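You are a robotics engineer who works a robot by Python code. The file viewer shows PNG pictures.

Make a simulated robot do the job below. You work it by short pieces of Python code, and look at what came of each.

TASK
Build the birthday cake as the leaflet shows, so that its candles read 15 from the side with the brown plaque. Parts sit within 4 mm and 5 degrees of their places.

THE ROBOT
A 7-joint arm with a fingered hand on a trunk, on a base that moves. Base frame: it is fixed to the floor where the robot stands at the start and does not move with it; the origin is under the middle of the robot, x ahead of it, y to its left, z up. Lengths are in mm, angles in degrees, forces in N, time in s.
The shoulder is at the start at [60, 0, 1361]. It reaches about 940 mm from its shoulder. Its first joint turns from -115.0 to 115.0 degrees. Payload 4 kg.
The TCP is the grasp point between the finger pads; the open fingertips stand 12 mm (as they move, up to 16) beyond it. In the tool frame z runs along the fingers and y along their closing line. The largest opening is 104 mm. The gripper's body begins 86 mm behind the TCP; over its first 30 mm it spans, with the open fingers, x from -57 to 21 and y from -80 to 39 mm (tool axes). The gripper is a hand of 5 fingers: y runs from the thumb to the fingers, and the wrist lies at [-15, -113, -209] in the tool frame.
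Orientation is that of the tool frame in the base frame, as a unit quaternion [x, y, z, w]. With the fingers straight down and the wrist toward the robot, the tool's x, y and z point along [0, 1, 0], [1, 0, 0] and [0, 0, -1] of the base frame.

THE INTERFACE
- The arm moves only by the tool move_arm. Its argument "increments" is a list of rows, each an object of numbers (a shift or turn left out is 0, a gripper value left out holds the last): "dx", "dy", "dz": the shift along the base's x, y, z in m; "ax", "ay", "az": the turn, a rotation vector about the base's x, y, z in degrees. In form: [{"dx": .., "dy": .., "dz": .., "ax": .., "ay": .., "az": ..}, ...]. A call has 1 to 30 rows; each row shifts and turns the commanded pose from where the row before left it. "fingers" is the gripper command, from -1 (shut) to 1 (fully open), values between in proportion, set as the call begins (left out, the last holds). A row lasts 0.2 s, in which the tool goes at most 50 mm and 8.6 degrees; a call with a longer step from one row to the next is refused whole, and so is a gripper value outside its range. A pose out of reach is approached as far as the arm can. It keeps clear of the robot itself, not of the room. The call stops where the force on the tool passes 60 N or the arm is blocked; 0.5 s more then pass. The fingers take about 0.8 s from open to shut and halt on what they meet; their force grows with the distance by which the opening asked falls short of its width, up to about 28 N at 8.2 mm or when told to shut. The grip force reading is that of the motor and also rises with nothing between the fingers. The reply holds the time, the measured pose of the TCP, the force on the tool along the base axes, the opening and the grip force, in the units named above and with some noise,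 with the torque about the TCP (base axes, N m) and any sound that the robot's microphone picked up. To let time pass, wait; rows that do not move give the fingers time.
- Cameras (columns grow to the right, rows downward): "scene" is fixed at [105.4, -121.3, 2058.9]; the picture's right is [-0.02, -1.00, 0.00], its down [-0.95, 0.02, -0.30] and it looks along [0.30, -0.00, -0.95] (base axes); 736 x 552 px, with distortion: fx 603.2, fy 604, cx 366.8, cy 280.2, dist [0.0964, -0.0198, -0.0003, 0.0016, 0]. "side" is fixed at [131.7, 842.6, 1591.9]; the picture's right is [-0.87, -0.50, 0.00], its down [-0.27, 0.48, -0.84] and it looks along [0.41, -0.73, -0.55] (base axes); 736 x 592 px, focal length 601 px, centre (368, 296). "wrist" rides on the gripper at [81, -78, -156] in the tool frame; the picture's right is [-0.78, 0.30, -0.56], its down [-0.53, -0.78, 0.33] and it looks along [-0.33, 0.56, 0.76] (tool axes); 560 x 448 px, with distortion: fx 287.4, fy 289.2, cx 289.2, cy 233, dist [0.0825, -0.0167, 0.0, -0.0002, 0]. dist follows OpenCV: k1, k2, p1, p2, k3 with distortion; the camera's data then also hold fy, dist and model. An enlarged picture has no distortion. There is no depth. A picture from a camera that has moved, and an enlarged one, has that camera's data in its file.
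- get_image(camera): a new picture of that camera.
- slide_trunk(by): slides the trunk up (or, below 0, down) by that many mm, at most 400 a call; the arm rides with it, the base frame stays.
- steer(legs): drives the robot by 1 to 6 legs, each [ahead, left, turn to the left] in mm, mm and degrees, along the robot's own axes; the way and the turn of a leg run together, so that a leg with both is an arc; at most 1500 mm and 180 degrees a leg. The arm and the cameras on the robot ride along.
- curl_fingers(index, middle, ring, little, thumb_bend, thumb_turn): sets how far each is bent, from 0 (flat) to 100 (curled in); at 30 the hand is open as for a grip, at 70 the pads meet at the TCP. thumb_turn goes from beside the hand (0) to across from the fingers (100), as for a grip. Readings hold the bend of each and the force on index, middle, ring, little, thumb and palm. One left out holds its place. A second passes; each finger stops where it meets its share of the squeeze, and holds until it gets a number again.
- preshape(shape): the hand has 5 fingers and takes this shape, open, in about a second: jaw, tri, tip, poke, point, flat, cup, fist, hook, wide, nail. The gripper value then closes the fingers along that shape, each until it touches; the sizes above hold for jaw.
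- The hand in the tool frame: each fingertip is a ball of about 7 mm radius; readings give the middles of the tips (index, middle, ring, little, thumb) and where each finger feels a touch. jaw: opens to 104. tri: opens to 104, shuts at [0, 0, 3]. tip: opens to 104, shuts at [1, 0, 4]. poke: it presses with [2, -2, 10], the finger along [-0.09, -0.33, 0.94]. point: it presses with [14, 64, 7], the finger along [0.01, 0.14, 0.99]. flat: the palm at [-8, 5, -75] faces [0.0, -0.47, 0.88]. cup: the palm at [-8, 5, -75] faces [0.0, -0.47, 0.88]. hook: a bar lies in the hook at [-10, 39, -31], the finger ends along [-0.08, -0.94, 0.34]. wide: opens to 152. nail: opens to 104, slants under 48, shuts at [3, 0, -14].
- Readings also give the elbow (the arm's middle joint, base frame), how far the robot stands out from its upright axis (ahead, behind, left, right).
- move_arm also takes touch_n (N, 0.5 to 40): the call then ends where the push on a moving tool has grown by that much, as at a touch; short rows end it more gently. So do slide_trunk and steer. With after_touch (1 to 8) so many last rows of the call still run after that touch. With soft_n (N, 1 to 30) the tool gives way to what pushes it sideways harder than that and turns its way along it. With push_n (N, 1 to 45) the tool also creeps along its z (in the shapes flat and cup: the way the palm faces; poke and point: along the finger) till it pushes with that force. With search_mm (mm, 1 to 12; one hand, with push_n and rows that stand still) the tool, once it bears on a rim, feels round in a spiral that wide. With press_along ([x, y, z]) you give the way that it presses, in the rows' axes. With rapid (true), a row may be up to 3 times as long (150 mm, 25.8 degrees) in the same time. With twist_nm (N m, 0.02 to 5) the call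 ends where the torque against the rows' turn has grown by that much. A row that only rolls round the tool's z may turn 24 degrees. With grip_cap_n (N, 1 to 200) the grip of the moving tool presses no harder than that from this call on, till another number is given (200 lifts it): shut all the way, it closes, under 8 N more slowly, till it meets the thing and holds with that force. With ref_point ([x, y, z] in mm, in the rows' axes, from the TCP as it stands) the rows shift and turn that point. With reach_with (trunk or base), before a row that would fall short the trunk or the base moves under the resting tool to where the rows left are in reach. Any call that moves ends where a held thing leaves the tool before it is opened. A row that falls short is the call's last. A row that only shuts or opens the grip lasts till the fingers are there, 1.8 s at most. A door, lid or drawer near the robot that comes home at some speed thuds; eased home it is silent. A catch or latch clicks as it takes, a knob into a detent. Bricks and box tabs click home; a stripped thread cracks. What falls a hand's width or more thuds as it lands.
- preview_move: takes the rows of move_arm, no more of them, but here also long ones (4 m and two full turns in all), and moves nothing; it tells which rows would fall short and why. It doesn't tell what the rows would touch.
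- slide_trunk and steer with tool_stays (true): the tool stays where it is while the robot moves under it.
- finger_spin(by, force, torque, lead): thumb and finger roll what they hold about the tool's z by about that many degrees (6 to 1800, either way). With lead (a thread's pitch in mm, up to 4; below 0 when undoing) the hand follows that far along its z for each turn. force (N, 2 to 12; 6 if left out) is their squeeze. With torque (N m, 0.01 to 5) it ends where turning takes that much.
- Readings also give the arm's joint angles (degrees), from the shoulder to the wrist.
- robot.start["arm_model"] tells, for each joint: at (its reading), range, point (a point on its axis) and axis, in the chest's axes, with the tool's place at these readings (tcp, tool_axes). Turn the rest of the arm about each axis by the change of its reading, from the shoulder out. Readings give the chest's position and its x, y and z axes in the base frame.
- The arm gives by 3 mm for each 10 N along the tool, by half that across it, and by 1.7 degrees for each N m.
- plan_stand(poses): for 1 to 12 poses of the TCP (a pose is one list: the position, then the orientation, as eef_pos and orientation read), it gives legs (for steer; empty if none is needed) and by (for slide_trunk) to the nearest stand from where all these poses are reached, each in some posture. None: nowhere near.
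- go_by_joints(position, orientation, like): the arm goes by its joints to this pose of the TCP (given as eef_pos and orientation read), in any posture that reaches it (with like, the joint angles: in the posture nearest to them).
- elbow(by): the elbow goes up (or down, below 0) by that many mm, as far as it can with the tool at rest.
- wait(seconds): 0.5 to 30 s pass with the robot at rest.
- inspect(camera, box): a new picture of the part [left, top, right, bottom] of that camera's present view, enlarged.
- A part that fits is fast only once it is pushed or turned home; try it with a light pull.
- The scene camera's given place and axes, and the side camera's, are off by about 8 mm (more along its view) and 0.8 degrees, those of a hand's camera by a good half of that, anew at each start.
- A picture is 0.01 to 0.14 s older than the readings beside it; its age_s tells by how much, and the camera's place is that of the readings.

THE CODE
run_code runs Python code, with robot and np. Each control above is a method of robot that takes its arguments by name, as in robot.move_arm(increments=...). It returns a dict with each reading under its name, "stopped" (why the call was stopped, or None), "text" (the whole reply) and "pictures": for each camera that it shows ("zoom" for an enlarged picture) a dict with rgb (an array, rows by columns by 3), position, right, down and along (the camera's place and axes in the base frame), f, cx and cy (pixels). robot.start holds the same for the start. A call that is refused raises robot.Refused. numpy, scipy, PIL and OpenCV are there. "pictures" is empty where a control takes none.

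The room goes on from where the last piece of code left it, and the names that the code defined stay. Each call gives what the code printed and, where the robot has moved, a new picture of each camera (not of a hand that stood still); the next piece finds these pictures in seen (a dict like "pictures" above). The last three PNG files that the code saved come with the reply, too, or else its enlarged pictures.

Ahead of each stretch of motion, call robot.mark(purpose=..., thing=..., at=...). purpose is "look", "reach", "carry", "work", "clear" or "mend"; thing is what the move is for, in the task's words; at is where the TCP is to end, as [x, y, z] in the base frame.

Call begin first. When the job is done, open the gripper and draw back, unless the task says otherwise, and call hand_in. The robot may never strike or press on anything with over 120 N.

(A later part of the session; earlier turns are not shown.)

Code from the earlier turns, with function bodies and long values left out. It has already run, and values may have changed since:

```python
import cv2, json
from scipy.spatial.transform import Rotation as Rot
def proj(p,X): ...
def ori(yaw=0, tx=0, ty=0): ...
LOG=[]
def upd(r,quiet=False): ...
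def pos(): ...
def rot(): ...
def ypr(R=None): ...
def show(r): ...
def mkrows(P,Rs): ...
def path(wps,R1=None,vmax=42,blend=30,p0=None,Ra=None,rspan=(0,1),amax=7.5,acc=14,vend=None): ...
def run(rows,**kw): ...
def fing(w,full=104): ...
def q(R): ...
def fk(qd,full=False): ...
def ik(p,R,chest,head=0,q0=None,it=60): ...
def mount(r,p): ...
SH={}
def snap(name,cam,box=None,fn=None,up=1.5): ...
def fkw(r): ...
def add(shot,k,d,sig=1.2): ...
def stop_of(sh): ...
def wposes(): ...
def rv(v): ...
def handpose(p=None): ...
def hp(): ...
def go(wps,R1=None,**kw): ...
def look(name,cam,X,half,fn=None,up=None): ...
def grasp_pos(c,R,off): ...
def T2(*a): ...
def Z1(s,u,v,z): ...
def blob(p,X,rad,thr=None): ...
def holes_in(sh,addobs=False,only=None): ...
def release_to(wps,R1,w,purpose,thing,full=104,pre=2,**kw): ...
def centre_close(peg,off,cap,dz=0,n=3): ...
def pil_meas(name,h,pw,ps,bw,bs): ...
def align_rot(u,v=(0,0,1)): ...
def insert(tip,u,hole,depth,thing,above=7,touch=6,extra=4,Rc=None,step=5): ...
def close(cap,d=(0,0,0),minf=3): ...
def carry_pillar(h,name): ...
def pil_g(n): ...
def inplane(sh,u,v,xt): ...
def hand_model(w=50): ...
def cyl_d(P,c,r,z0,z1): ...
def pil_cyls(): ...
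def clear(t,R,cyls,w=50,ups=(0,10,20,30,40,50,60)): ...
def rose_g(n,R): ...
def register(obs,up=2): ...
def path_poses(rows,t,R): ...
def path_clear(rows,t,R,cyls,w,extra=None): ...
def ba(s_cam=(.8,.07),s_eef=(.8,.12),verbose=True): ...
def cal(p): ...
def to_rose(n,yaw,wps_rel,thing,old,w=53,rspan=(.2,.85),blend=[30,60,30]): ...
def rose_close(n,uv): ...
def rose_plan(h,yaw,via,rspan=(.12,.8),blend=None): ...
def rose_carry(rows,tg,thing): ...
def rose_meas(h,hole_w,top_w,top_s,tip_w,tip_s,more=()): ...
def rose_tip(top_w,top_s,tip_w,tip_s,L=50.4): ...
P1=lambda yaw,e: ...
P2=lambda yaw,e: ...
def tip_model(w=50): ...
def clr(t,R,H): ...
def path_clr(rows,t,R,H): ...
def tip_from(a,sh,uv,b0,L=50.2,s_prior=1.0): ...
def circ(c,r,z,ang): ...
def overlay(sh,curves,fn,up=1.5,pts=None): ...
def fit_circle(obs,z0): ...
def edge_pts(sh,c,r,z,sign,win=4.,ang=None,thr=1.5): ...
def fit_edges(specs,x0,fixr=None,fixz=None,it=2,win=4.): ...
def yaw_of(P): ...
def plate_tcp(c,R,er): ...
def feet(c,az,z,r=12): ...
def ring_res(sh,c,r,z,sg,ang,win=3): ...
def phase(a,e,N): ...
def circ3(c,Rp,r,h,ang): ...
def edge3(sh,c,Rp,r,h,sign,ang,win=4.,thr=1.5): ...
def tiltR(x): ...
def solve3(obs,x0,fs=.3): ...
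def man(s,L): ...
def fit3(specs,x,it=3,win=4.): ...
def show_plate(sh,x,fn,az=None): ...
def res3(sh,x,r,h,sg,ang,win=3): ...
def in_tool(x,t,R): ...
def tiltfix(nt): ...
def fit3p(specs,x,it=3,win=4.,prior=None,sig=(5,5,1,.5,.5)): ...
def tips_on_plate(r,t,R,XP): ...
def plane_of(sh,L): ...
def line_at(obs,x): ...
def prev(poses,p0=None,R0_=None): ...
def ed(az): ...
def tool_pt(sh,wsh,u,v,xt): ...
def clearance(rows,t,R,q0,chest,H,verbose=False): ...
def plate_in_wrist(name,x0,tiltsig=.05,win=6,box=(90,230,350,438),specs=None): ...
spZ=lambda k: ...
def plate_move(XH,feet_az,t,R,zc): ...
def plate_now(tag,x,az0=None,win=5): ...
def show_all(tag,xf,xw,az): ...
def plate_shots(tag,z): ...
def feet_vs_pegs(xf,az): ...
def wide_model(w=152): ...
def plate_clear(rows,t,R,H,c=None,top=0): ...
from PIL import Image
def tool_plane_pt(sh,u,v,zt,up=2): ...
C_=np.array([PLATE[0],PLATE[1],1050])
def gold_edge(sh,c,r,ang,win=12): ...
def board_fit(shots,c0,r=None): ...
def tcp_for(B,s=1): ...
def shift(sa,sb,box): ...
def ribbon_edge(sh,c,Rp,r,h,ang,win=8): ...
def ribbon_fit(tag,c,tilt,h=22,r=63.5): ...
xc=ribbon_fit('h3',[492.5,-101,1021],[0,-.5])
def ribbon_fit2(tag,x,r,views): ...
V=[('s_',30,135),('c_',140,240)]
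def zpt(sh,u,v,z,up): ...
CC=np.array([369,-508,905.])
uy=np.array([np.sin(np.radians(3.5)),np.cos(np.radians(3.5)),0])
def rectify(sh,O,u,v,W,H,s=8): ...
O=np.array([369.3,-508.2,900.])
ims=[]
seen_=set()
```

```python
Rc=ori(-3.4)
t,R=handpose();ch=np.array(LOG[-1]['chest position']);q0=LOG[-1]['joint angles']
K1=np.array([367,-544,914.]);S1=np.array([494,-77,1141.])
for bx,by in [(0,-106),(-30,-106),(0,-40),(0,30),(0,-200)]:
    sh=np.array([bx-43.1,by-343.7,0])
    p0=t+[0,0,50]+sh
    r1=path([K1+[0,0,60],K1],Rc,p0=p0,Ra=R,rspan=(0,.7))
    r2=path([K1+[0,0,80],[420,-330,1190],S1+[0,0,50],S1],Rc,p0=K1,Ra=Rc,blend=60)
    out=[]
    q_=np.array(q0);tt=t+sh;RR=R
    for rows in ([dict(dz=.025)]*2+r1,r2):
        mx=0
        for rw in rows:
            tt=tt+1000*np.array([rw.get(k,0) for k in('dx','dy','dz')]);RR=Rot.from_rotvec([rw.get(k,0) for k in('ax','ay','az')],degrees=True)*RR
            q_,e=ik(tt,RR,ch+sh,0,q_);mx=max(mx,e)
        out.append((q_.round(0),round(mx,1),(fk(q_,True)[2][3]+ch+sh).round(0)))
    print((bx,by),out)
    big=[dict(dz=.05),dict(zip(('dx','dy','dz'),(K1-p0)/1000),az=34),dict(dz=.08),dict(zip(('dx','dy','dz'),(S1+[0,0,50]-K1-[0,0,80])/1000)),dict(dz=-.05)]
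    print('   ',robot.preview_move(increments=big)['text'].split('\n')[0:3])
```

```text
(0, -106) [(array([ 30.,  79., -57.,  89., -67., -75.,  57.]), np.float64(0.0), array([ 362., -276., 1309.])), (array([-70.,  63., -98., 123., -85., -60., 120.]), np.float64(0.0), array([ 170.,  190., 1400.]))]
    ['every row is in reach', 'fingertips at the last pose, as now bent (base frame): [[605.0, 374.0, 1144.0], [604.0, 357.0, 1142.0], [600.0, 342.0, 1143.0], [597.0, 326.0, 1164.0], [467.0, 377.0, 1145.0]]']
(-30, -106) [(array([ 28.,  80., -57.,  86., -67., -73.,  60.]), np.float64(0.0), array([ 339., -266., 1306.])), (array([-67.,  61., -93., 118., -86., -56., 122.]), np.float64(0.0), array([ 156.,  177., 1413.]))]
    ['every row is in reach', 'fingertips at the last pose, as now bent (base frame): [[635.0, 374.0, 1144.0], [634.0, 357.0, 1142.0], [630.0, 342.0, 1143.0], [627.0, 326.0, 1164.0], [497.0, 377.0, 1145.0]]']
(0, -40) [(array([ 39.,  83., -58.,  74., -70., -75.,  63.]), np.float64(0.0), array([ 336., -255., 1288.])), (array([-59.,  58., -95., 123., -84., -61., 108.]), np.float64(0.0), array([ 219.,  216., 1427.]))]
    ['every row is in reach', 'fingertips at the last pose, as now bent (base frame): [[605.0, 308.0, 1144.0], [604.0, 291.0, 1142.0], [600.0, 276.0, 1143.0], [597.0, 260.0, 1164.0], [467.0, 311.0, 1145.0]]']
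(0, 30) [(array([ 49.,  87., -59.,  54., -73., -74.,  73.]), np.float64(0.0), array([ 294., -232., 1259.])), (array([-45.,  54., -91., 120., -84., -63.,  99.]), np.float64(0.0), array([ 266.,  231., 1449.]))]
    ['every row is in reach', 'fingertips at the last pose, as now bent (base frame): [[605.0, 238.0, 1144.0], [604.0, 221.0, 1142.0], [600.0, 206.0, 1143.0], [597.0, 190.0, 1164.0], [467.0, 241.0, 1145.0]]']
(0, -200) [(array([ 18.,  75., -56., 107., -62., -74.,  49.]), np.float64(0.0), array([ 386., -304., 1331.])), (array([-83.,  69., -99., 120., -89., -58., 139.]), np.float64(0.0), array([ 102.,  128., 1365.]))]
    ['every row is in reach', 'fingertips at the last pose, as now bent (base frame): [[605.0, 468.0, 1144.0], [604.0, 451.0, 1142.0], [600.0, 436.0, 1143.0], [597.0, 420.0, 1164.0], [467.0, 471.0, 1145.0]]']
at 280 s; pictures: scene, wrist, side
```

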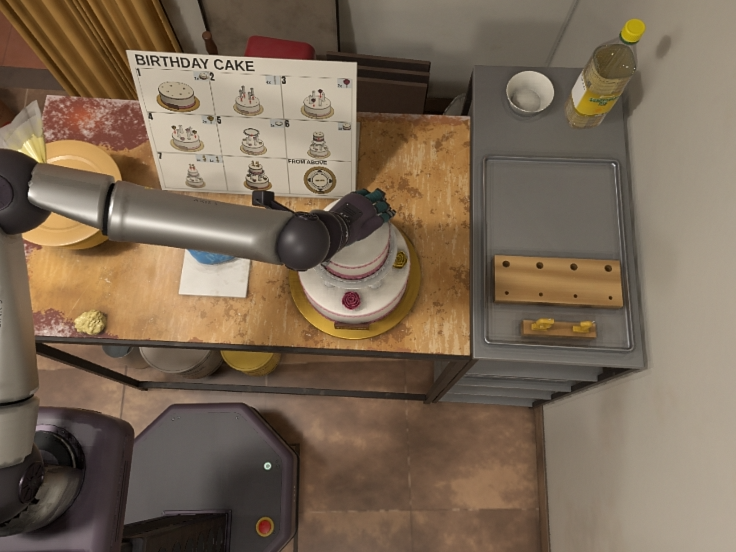

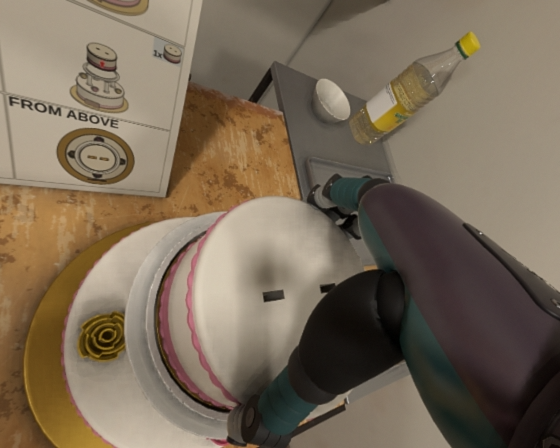

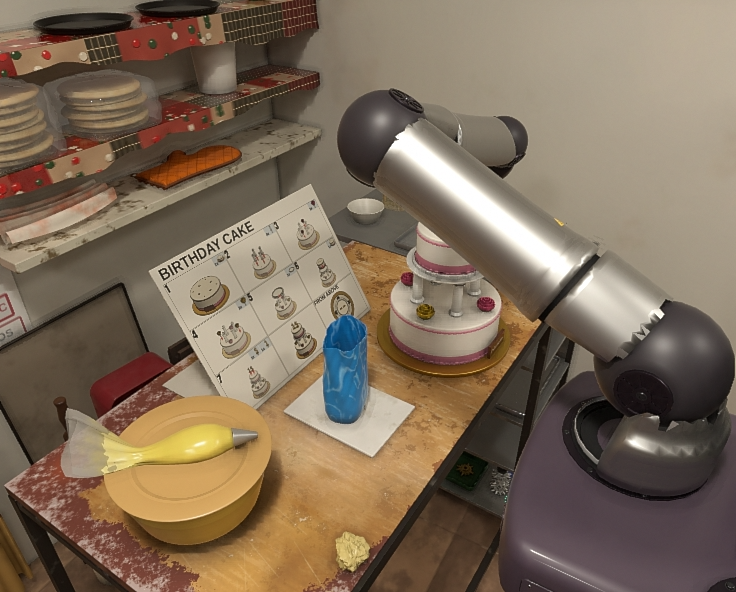

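```python
t,R=handpose()
robot.mark(purpose='clear',thing='top tier',at=list(map(float,t+[0,0,55])))
r=run([{}]*3+path([t+[0,0,55]],R,p0=t,Ra=R,vmax=22,acc=9),fingers=fing(146,152))
print(r['text'])
snap('w_h5','wrist',[150,200,400,400],'/tmp/a.png',2)
look('s_h5','side',C_,110,'/tmp/b.png')
look('c_h5','scene',C_,110,'/tmp/c.png');
ribbon_fit2('h5',xc+[0,-1,3,-4,0],64.5,V);
```

```text
t 283.5 pos [494.4, -97.8, 1132.3] rpy [ -0.98   0.35 -37.39] F [0.6, -0.1, 1.4] T [0.0, 0.01, 0.02] w 148.0 gf 0.1 ff [0.0, 0.0, 0.0, 0.0, 0.1, 0.0] STOP None
    ["joints allow a turn about the tool's z of: [40.0, -110.0]"]
time: 283.5
eef_pos: [494.4, -97.8, 1132.3]
orientation: [0.896, 0.443, -0.009, 0.001]
ft_force: [0.6, -0.1, 1.4]
ft_torque: [0.0, 0.01, 0.02]
gripper_width: 148.0
gripper_force: 0.1
shape: wide
bend: [16.0, 18.0, 15.0, 5.0, 0.0, 100.0]
finger forces: [0.0, 0.0, 0.0, 0.0, 0.1, 0.0]
fingertips: [[6.1, 80.6, -11.6], [-10.5, 81.2, -11.5], [-27.4, 80.8, -13.7], [-45.2, 74.0, -33.2], [-0.4, -80.5, -13.0]]
joint angles: [7.3, 61.4, -77.6, 90.9, -85.0, -59.8, 112.2]
elbow: [408.1, 305.2, 1410.6]
joints allow a turn about the tool's z of: [40.0, -110.0]
trunk travel left (down, up): [-824.0, 166.0]
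robot x, y, heading: [43.1, 343.7, -0.1]
stands out: [529.0, 276.0, 276.0, 532.0]
chest position: [47.4, 343.7, 1243.2]
chest axes: [[1.0, -0.0024, -0.0016], [0.0024, 1.0, 0.0004], [0.0016, -0.0004, 1.0]]
h5 64.5 [ 493.01 -100.91 1045.02   -0.98   -0.31] [51, 50] 0.06
at 284 s; pictures: scene, wrist, side, a.png, b.png, c.png
```

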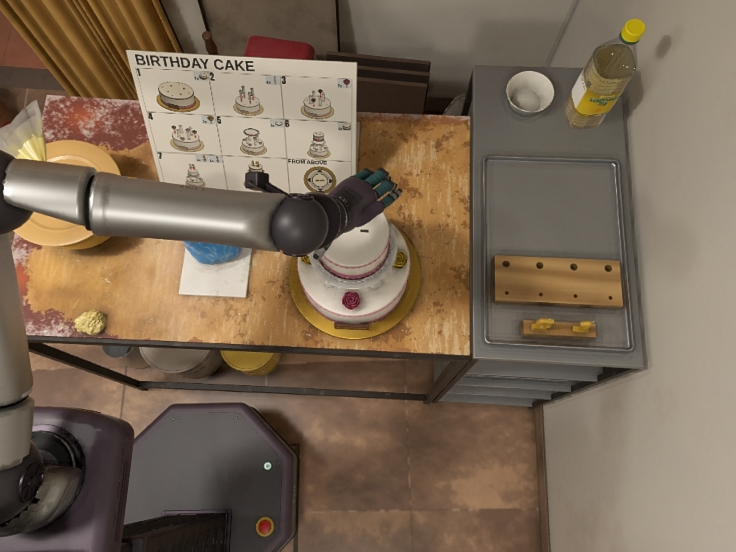

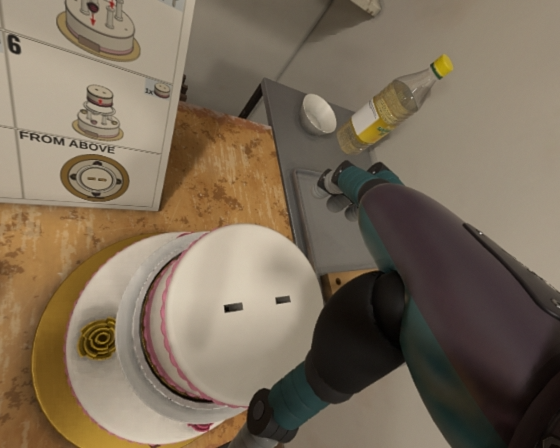

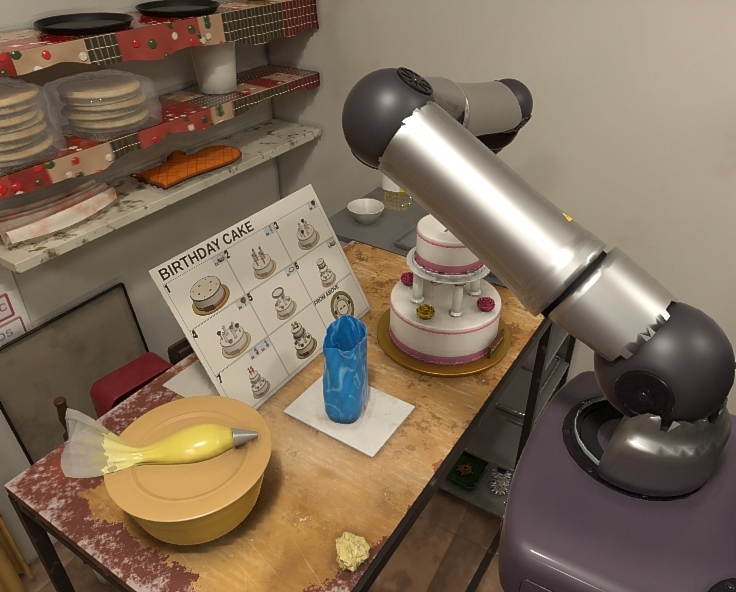

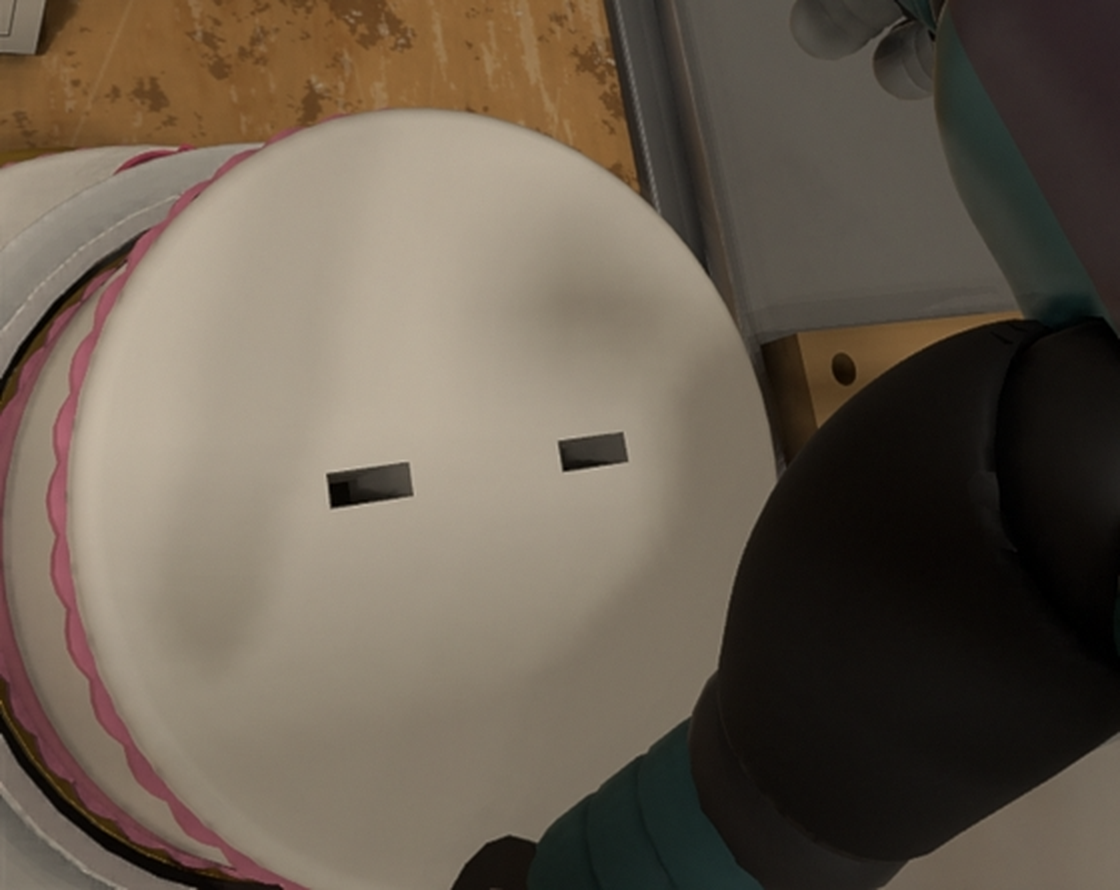

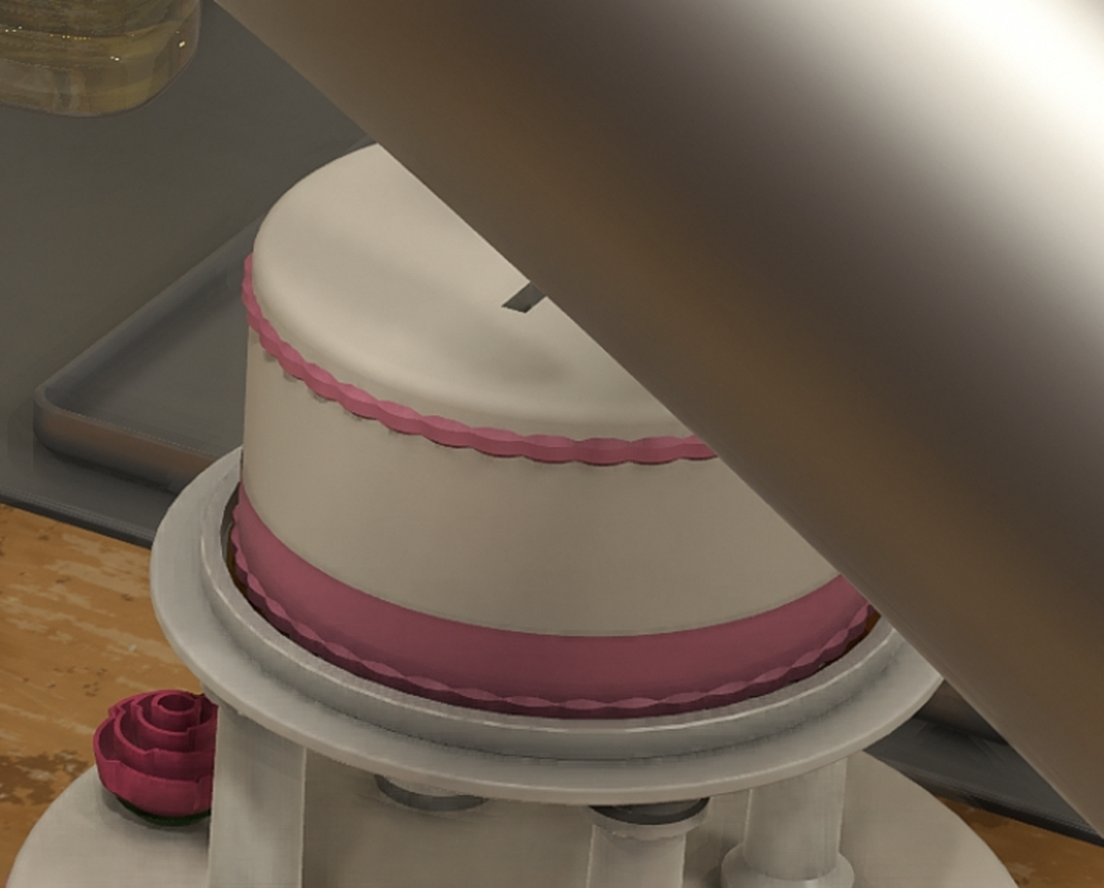

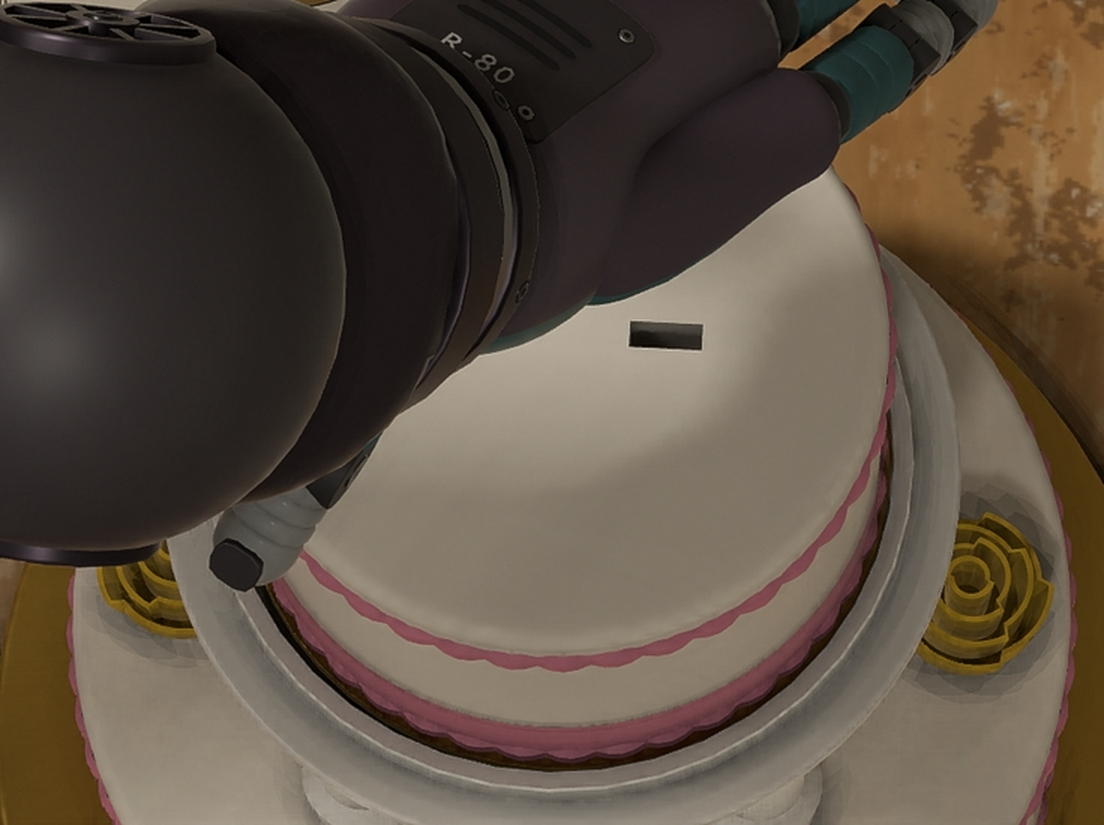

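```python
robot.mark(purpose='reach',thing='candle 1',at=list(map(float,K1)))
r=upd(robot.steer(legs=[[-48,-452,0]]))
r=upd(robot.preshape(shape='tip'))
print(r['text'])
TT=np.array([493,-100.5,1094.])
look('c_top','scene',TT,60,'/tmp/a.png')
look('s_top2','side',TT,80,'/tmp/b.png')
look('s_k1','side',CC,80,'/tmp/c.png');
```

```text
t 286.6 pos [442.7, -544.3, 1131.3] rpy [ -0.72   0.35 -37.64] F [0.0, 0.7, -1.0] T [0.06, -0.03, 0.01] w 148.0 gf 0.1 ff [0.0, 0.0, 0.1, 0.1, 0.0, 0.1] STOP None
t 287.5 pos [442.6, -544.2, 1131.4] rpy [ -0.77   0.25 -37.64] F [-0.8, 0.6, 0.6] T [-0.02, 0.01, 0.02] w 104.0 gf 0.0 ff [0.0, 0.1, 0.0, 0.1, 0.0, 0.0] STOP None
time: 287.5
eef_pos: [442.6, -544.2, 1131.4]
orientation: [0.897, 0.441, -0.007, 0.001]
ft_force: [-0.8, 0.6, 0.6]
ft_torque: [-0.02, 0.01, 0.02]
gripper_width: 104.0
gripper_force: 0.0
shape: tip
bend: [30.0, 92.0, 93.0, 91.0, 30.0, 97.0]
finger forces: [0.0, 0.1, 0.0, 0.1, 0.0, 0.0]
fingertips: [[-0.1, 59.9, 2.3], [-8.5, -3.0, -44.5], [-25.7, -7.3, -51.4], [-37.6, -8.2, -54.6], [0.9, -59.7, 1.2]]
joint angles: [7.5, 61.5, -77.6, 90.8, -85.0, -59.8, 112.3]
elbow: [361.6, -141.7, 1410.2]
trunk travel left (down, up): [-824.0, 166.0]
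robot x, y, heading: [-5.7, -98.3, -0.2]
stands out: [508.0, 276.0, 276.0, 505.0]
chest position: [-3.9, -99.3, 1244.0]
chest axes: [[1.0, -0.0063, -0.0016], [0.0063, 1.0, 0.0004], [0.0016, -0.0004, 1.0]]
at 287 s; pictures: scene, wrist, side, a.png, b.png, c.png
```

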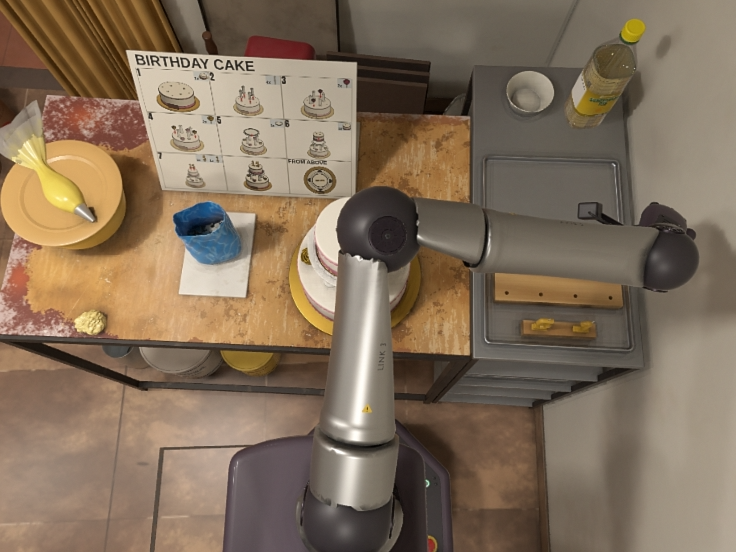

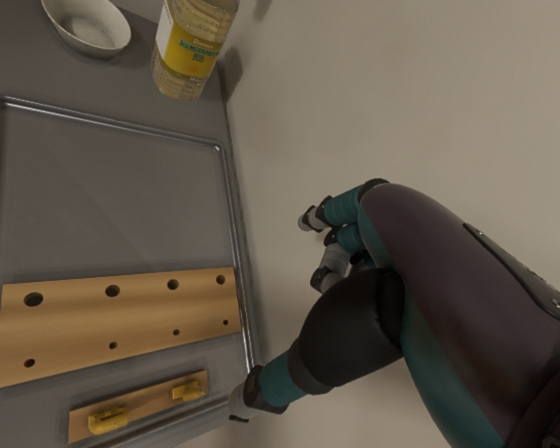

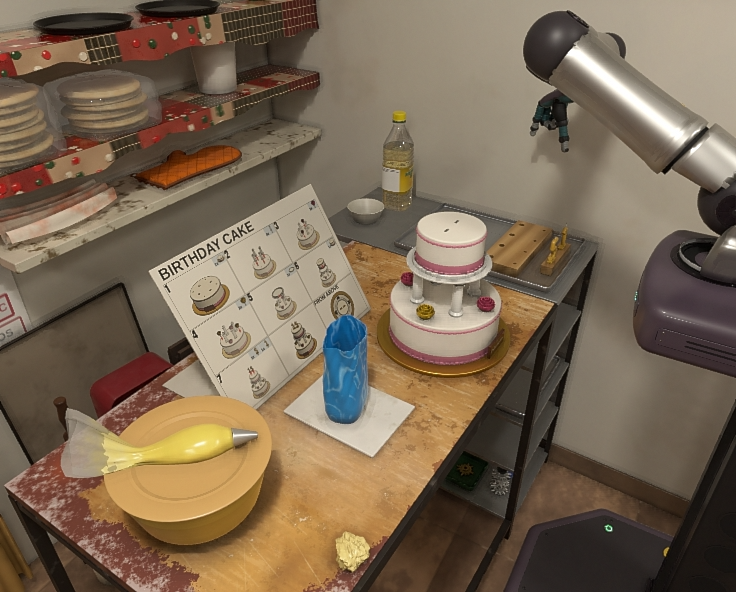

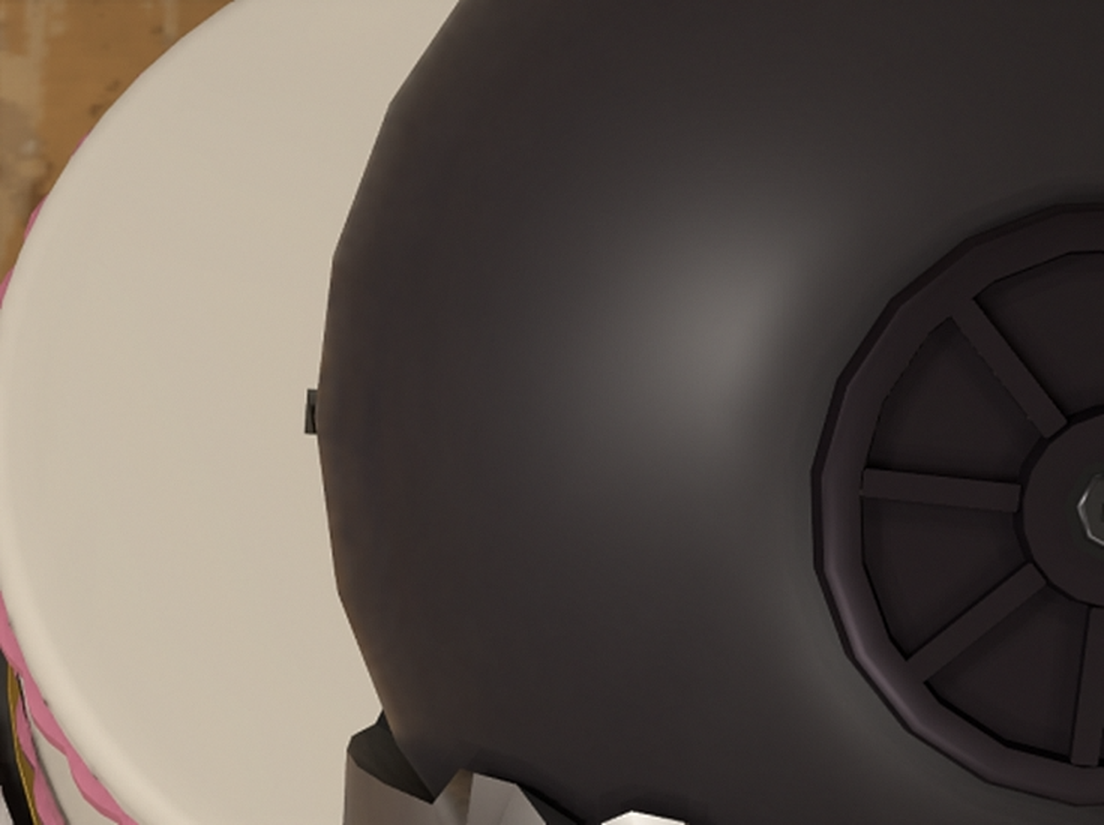

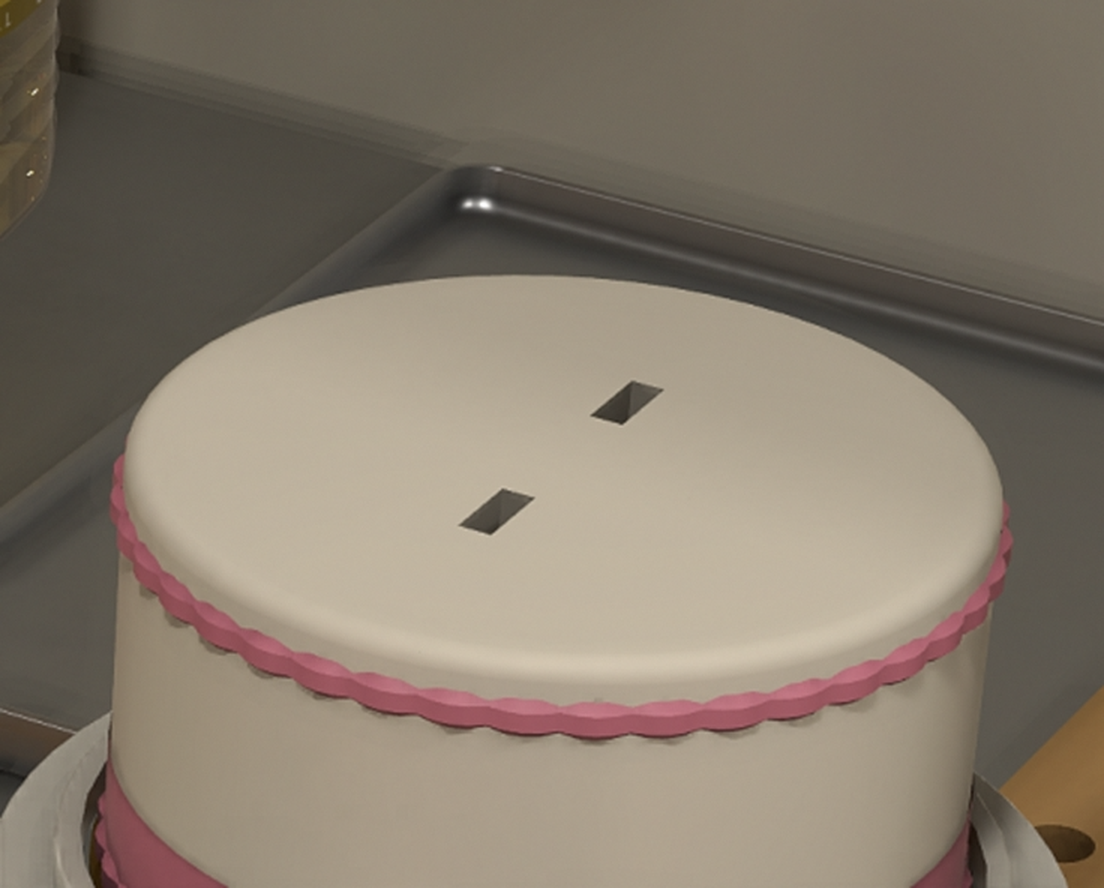

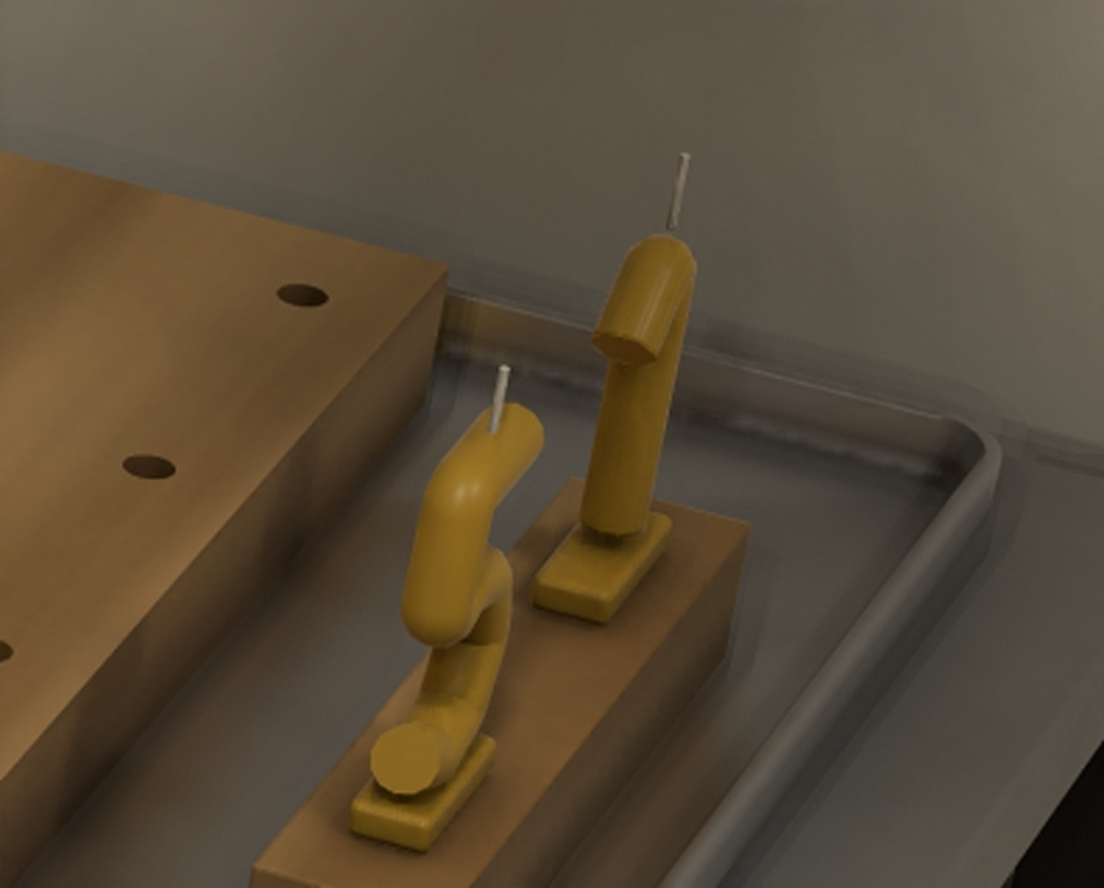

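```python
Lf=[T2(('s_top2',458,525),('c_top',307,389)),T2(('s_top2',491,534),('c_top',305,433))]
Rr=[T2(('s_top2',*a),('c_h5',*b)) for a,b in [((590,415),(630,321)),((622,424),(629,347)),((664,390),(701,350)),((632,381),(702,324))]]
for x in Lf+Rr: print(x)
SR=np.mean([x[0] for x in Rr],0);zt=np.mean([x[0][2] for x in Lf+Rr])
Ls=np.array([zpt('s_top2',*q,zt,1.5) for q in [(458,525),(491,534),(535,498),(502,489)]]);SL=Ls.mean(0)
print('SL',SL,'SR',SR,np.linalg.norm(SL-SR),np.degrees(np.arctan2(*(SL-SR)[[1,0]])),(SL+SR)/2)
W1=T2(('s_k1',685,155),('c_k0',950,371));W5=T2(('s_k1',504,368),('c_k0',340,342));print(W1,W5)
snap('w_k1','wrist',[60,330,260,448],'/tmp/c.png',2);
```

```text
(array([ 497.1 ,  -72.96, 1093.1 ]), array([0.18, 0.18]))
(array([ 491.89,  -72.76, 1093.07]), array([0.2, 0.2]))
(array([ 494.36, -114.8 , 1093.14]), array([0.19, 0.19]))
(array([ 489.1 , -114.55, 1093.02]), array([0.14, 0.14]))
(array([ 488.26, -128.35, 1092.88]), array([0.24, 0.24]))
(array([ 493.53, -128.62, 1092.99]), array([0.28, 0.28]))
SL [ 493.81  -79.61 1093.03] SR [ 491.31 -121.58 1093.01] 42.04667397665322 86.60164613919981 [ 492.56 -100.59 1093.02]
(array([ 366.81, -548.46,  936.82]), array([0.01, 0.01])) (array([ 371.72, -468.24,  937.15]), array([0.03, 0.03]))
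at 287 s; pictures: c.png
```

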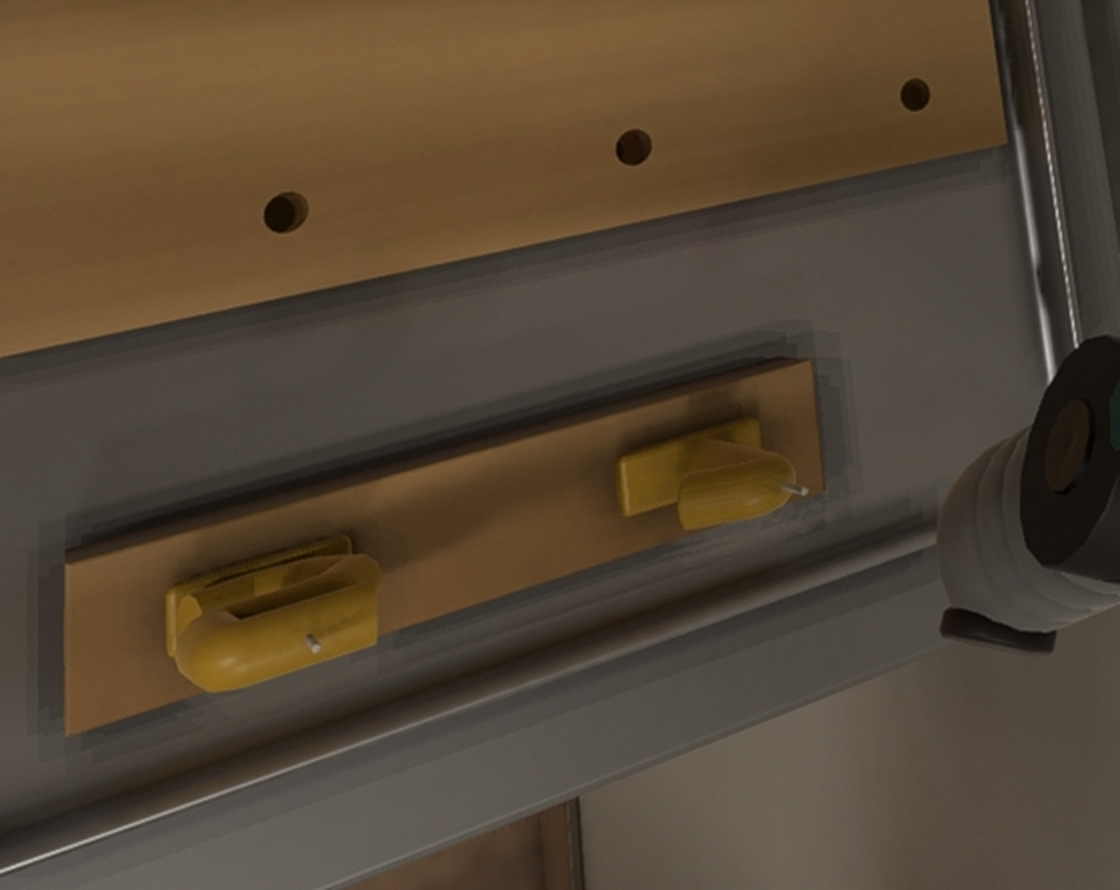

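```python
# candle frame: x away from the reader, y to the reader's left, z up; origin under the base plate's middle
def boxpts(x,y,z0,z1,n=12):
    P=[]
    C=[(-x,-y),(x,-y),(x,y),(-x,y)]
    for z in (z0,z1):
        for a,b in zip(C,C[1:]+C[:1]):
            for s in np.linspace(0,1,n,endpoint=False): P.append([a[0]+(b[0]-a[0])*s,a[1]+(b[1]-a[1])*s,z])
    return np.array(P)
def poly(L,n=10):
    L=np.array([[0,-u,w] for u,w in L],float);return np.vstack([a+(b-a)*np.linspace(0,1,n)[:,None] for a,b in zip(L[:-1],L[1:])])
CM={'1':dict(base=boxpts(6,15,0,4),axis=poly([(-13,43.6),(2,55),(2,6)]),wick=np.array([0,-2,70.])),
    '5':dict(base=boxpts(6,15,0,4),axis=poly([(12,55),(-10,55),(-11,35),(0,37),(9,33),(12,24),(9,14),(0,9),(-12,13)]),wick=np.array([0,-2,70.]))}
Rk=Rot.from_euler('z',-3.5,degrees=True)
KO={'1':W1[0]-Rk.apply(CM['1']['wick']),'5':W5[0]-Rk.apply(CM['5']['wick'])}
print(KO)
def cand_curves(k,o,R): return [(o+R.apply(CM[k]['base']),(255,0,0)),(o+R.apply(CM[k]['axis']),(0,255,255)),(o+R.apply(CM[k]['wick'][None]),(0,255,0))]
for sh,fn,up in [('w_rack','/tmp/a.png',2),('s_k1','/tmp/b.png',1.5),('c_k0','/tmp/c.png',1.5)]:
    overlay(sh,cand_curves('1',KO['1'],Rk)+cand_curves('5',KO['5'],Rk),fn,up)
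```

```text
{'1': array([ 366.93, -546.47,  866.82]), '5': array([ 371.84, -466.25,  867.15])}
at 287 s; pictures: a.png, b.png, c.png
```

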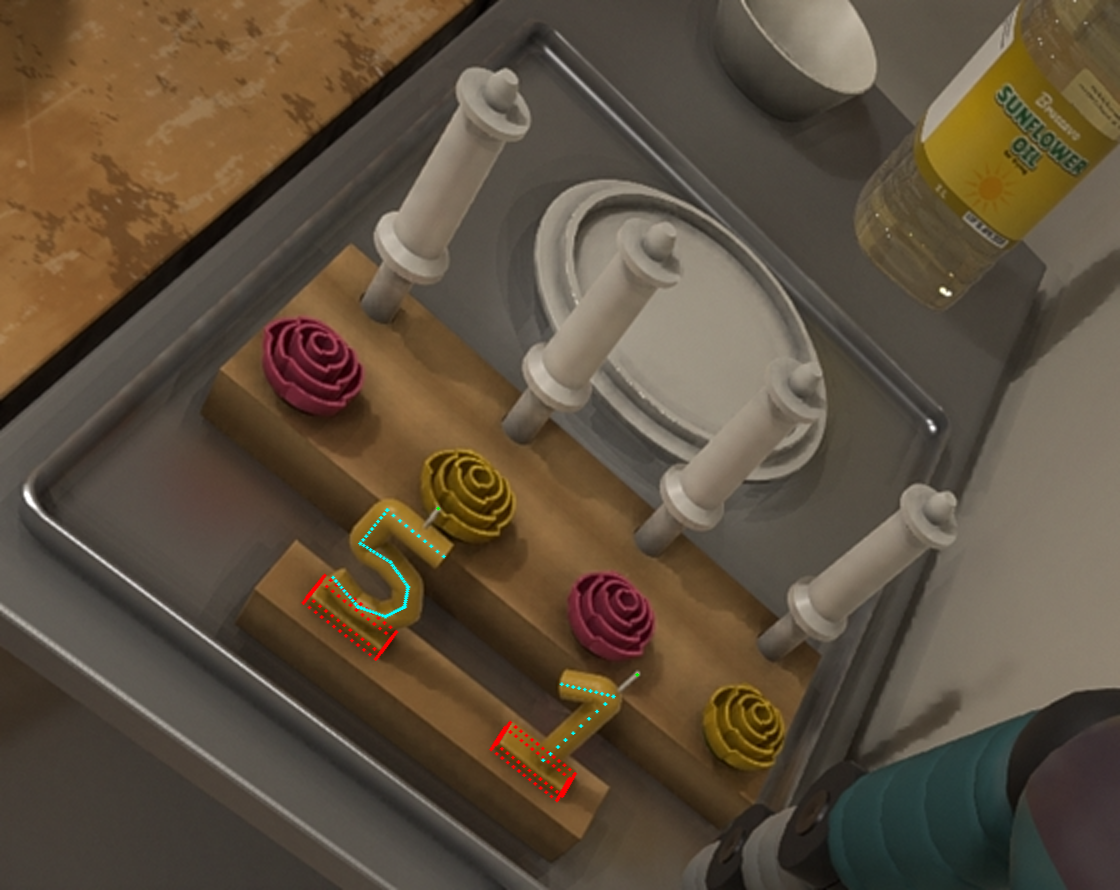

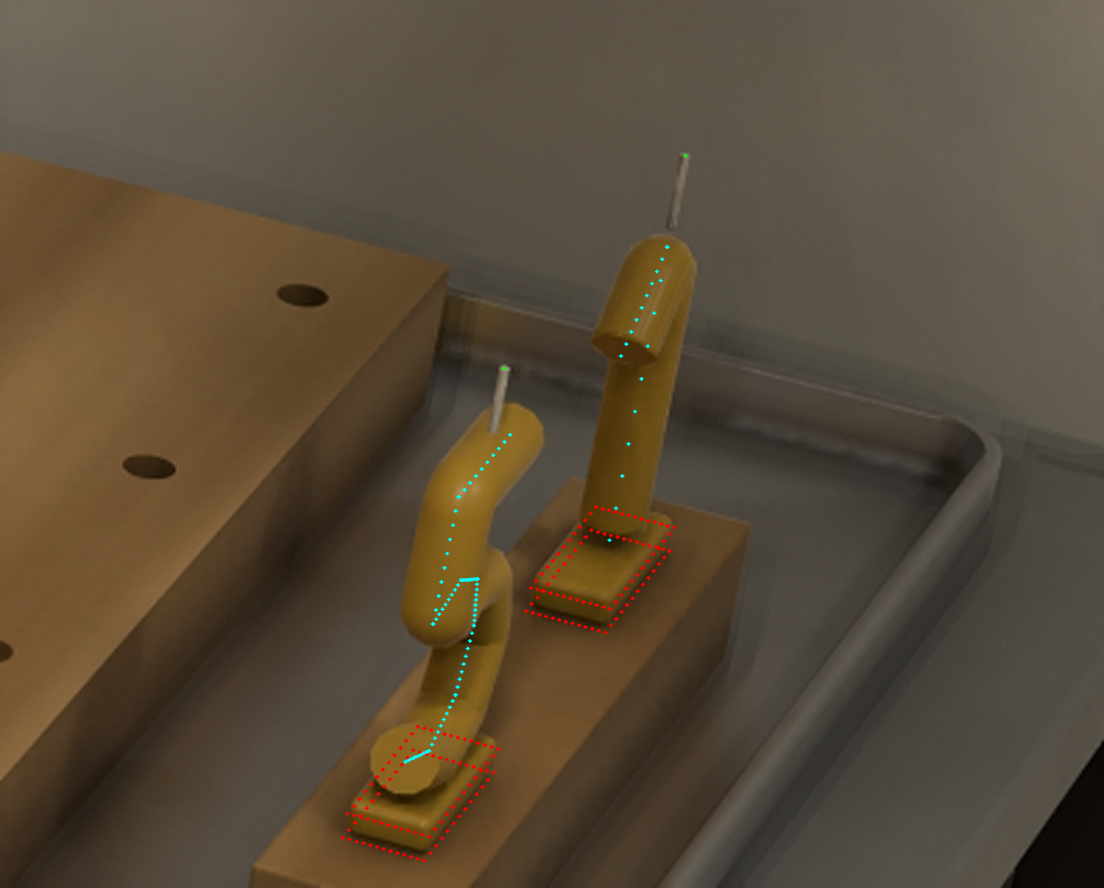

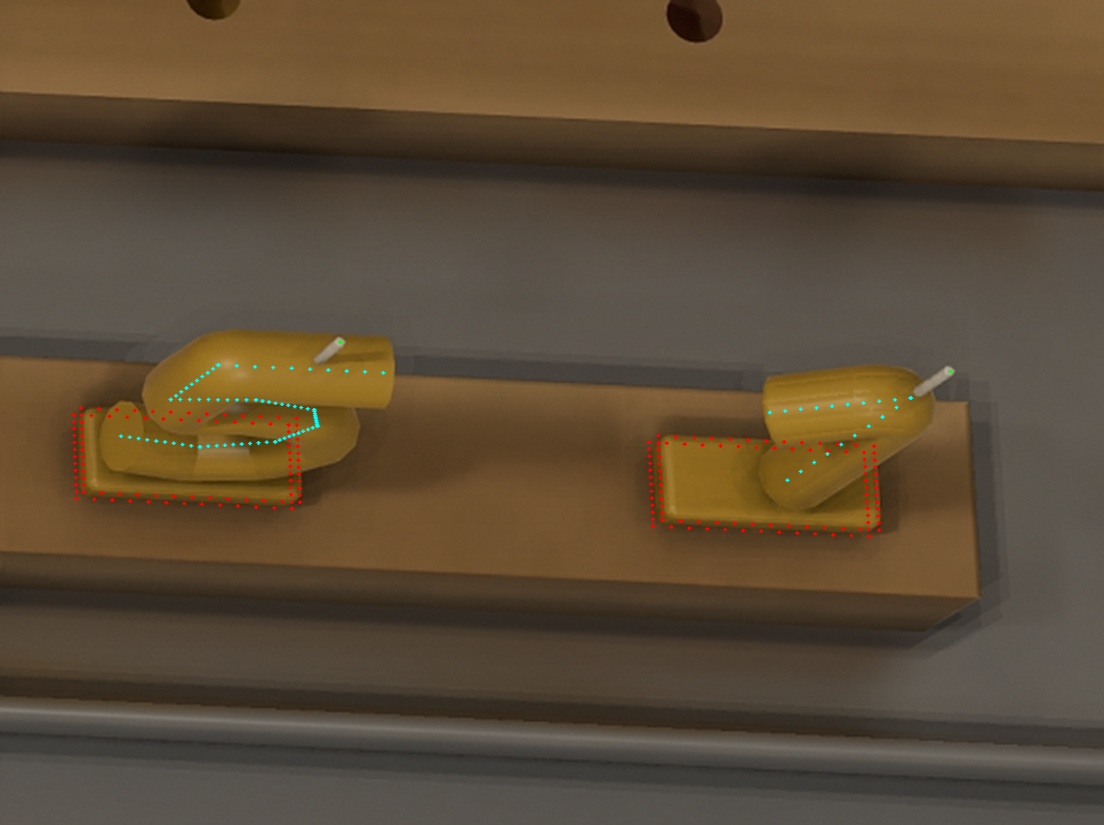

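```python
Rc=ori(-3.5)
GP={'1':np.array([0,2.,47.3]),'5':np.array([0,5.8,50.6])}
PIN=np.array([.6,0,4.])
G1=KO['1']+Rk.apply(GP['1'])-Rc.apply(PIN);print(G1)
robot.mark(purpose='reach',thing='candle 1',at=list(map(float,G1)))
r=go([G1+[0,0,60],G1],Rc,rspan=(0,.75),blend=35,vend=7,fingers=fing(34),grip_cap_n=10)
print(r['fingertips'],r['elbow'])
look('w_k2','wrist',KO['1']+[0,0,38],52,'/tmp/a.png')
look('s_k2','side',KO['1']+[0,0,45],80,'/tmp/b.png')
look('c_k2','scene',KO['1']+[0,0,45],80,'/tmp/c.png');
```

```text
[ 367.02 -545.07  918.12]
t 290.6 pos [365.9, -546.8, 917.3] rpy [ 0.08 -0.08 -3.32] F [-0.5, -0.2, -0.4] T [-0.02, -0.01, 0.04] w 33.1 gf 0.0 ff [0.1, 0.1, 0.0, 0.0, 0.1, 0.1] STOP None
    ["joints allow a turn about the tool's z of: [220.0, -290.0]"]
[[-0.2, 24.1, 4.0], [-9.6, -4.3, -47.1], [-23.7, -6.6, -55.1], [-36.2, -7.9, -61.8], [-0.2, -24.5, 2.7]] [351.6, -275.2, 1312.2]
at 291 s; pictures: scene, wrist, side, a.png, b.png, c.png
```

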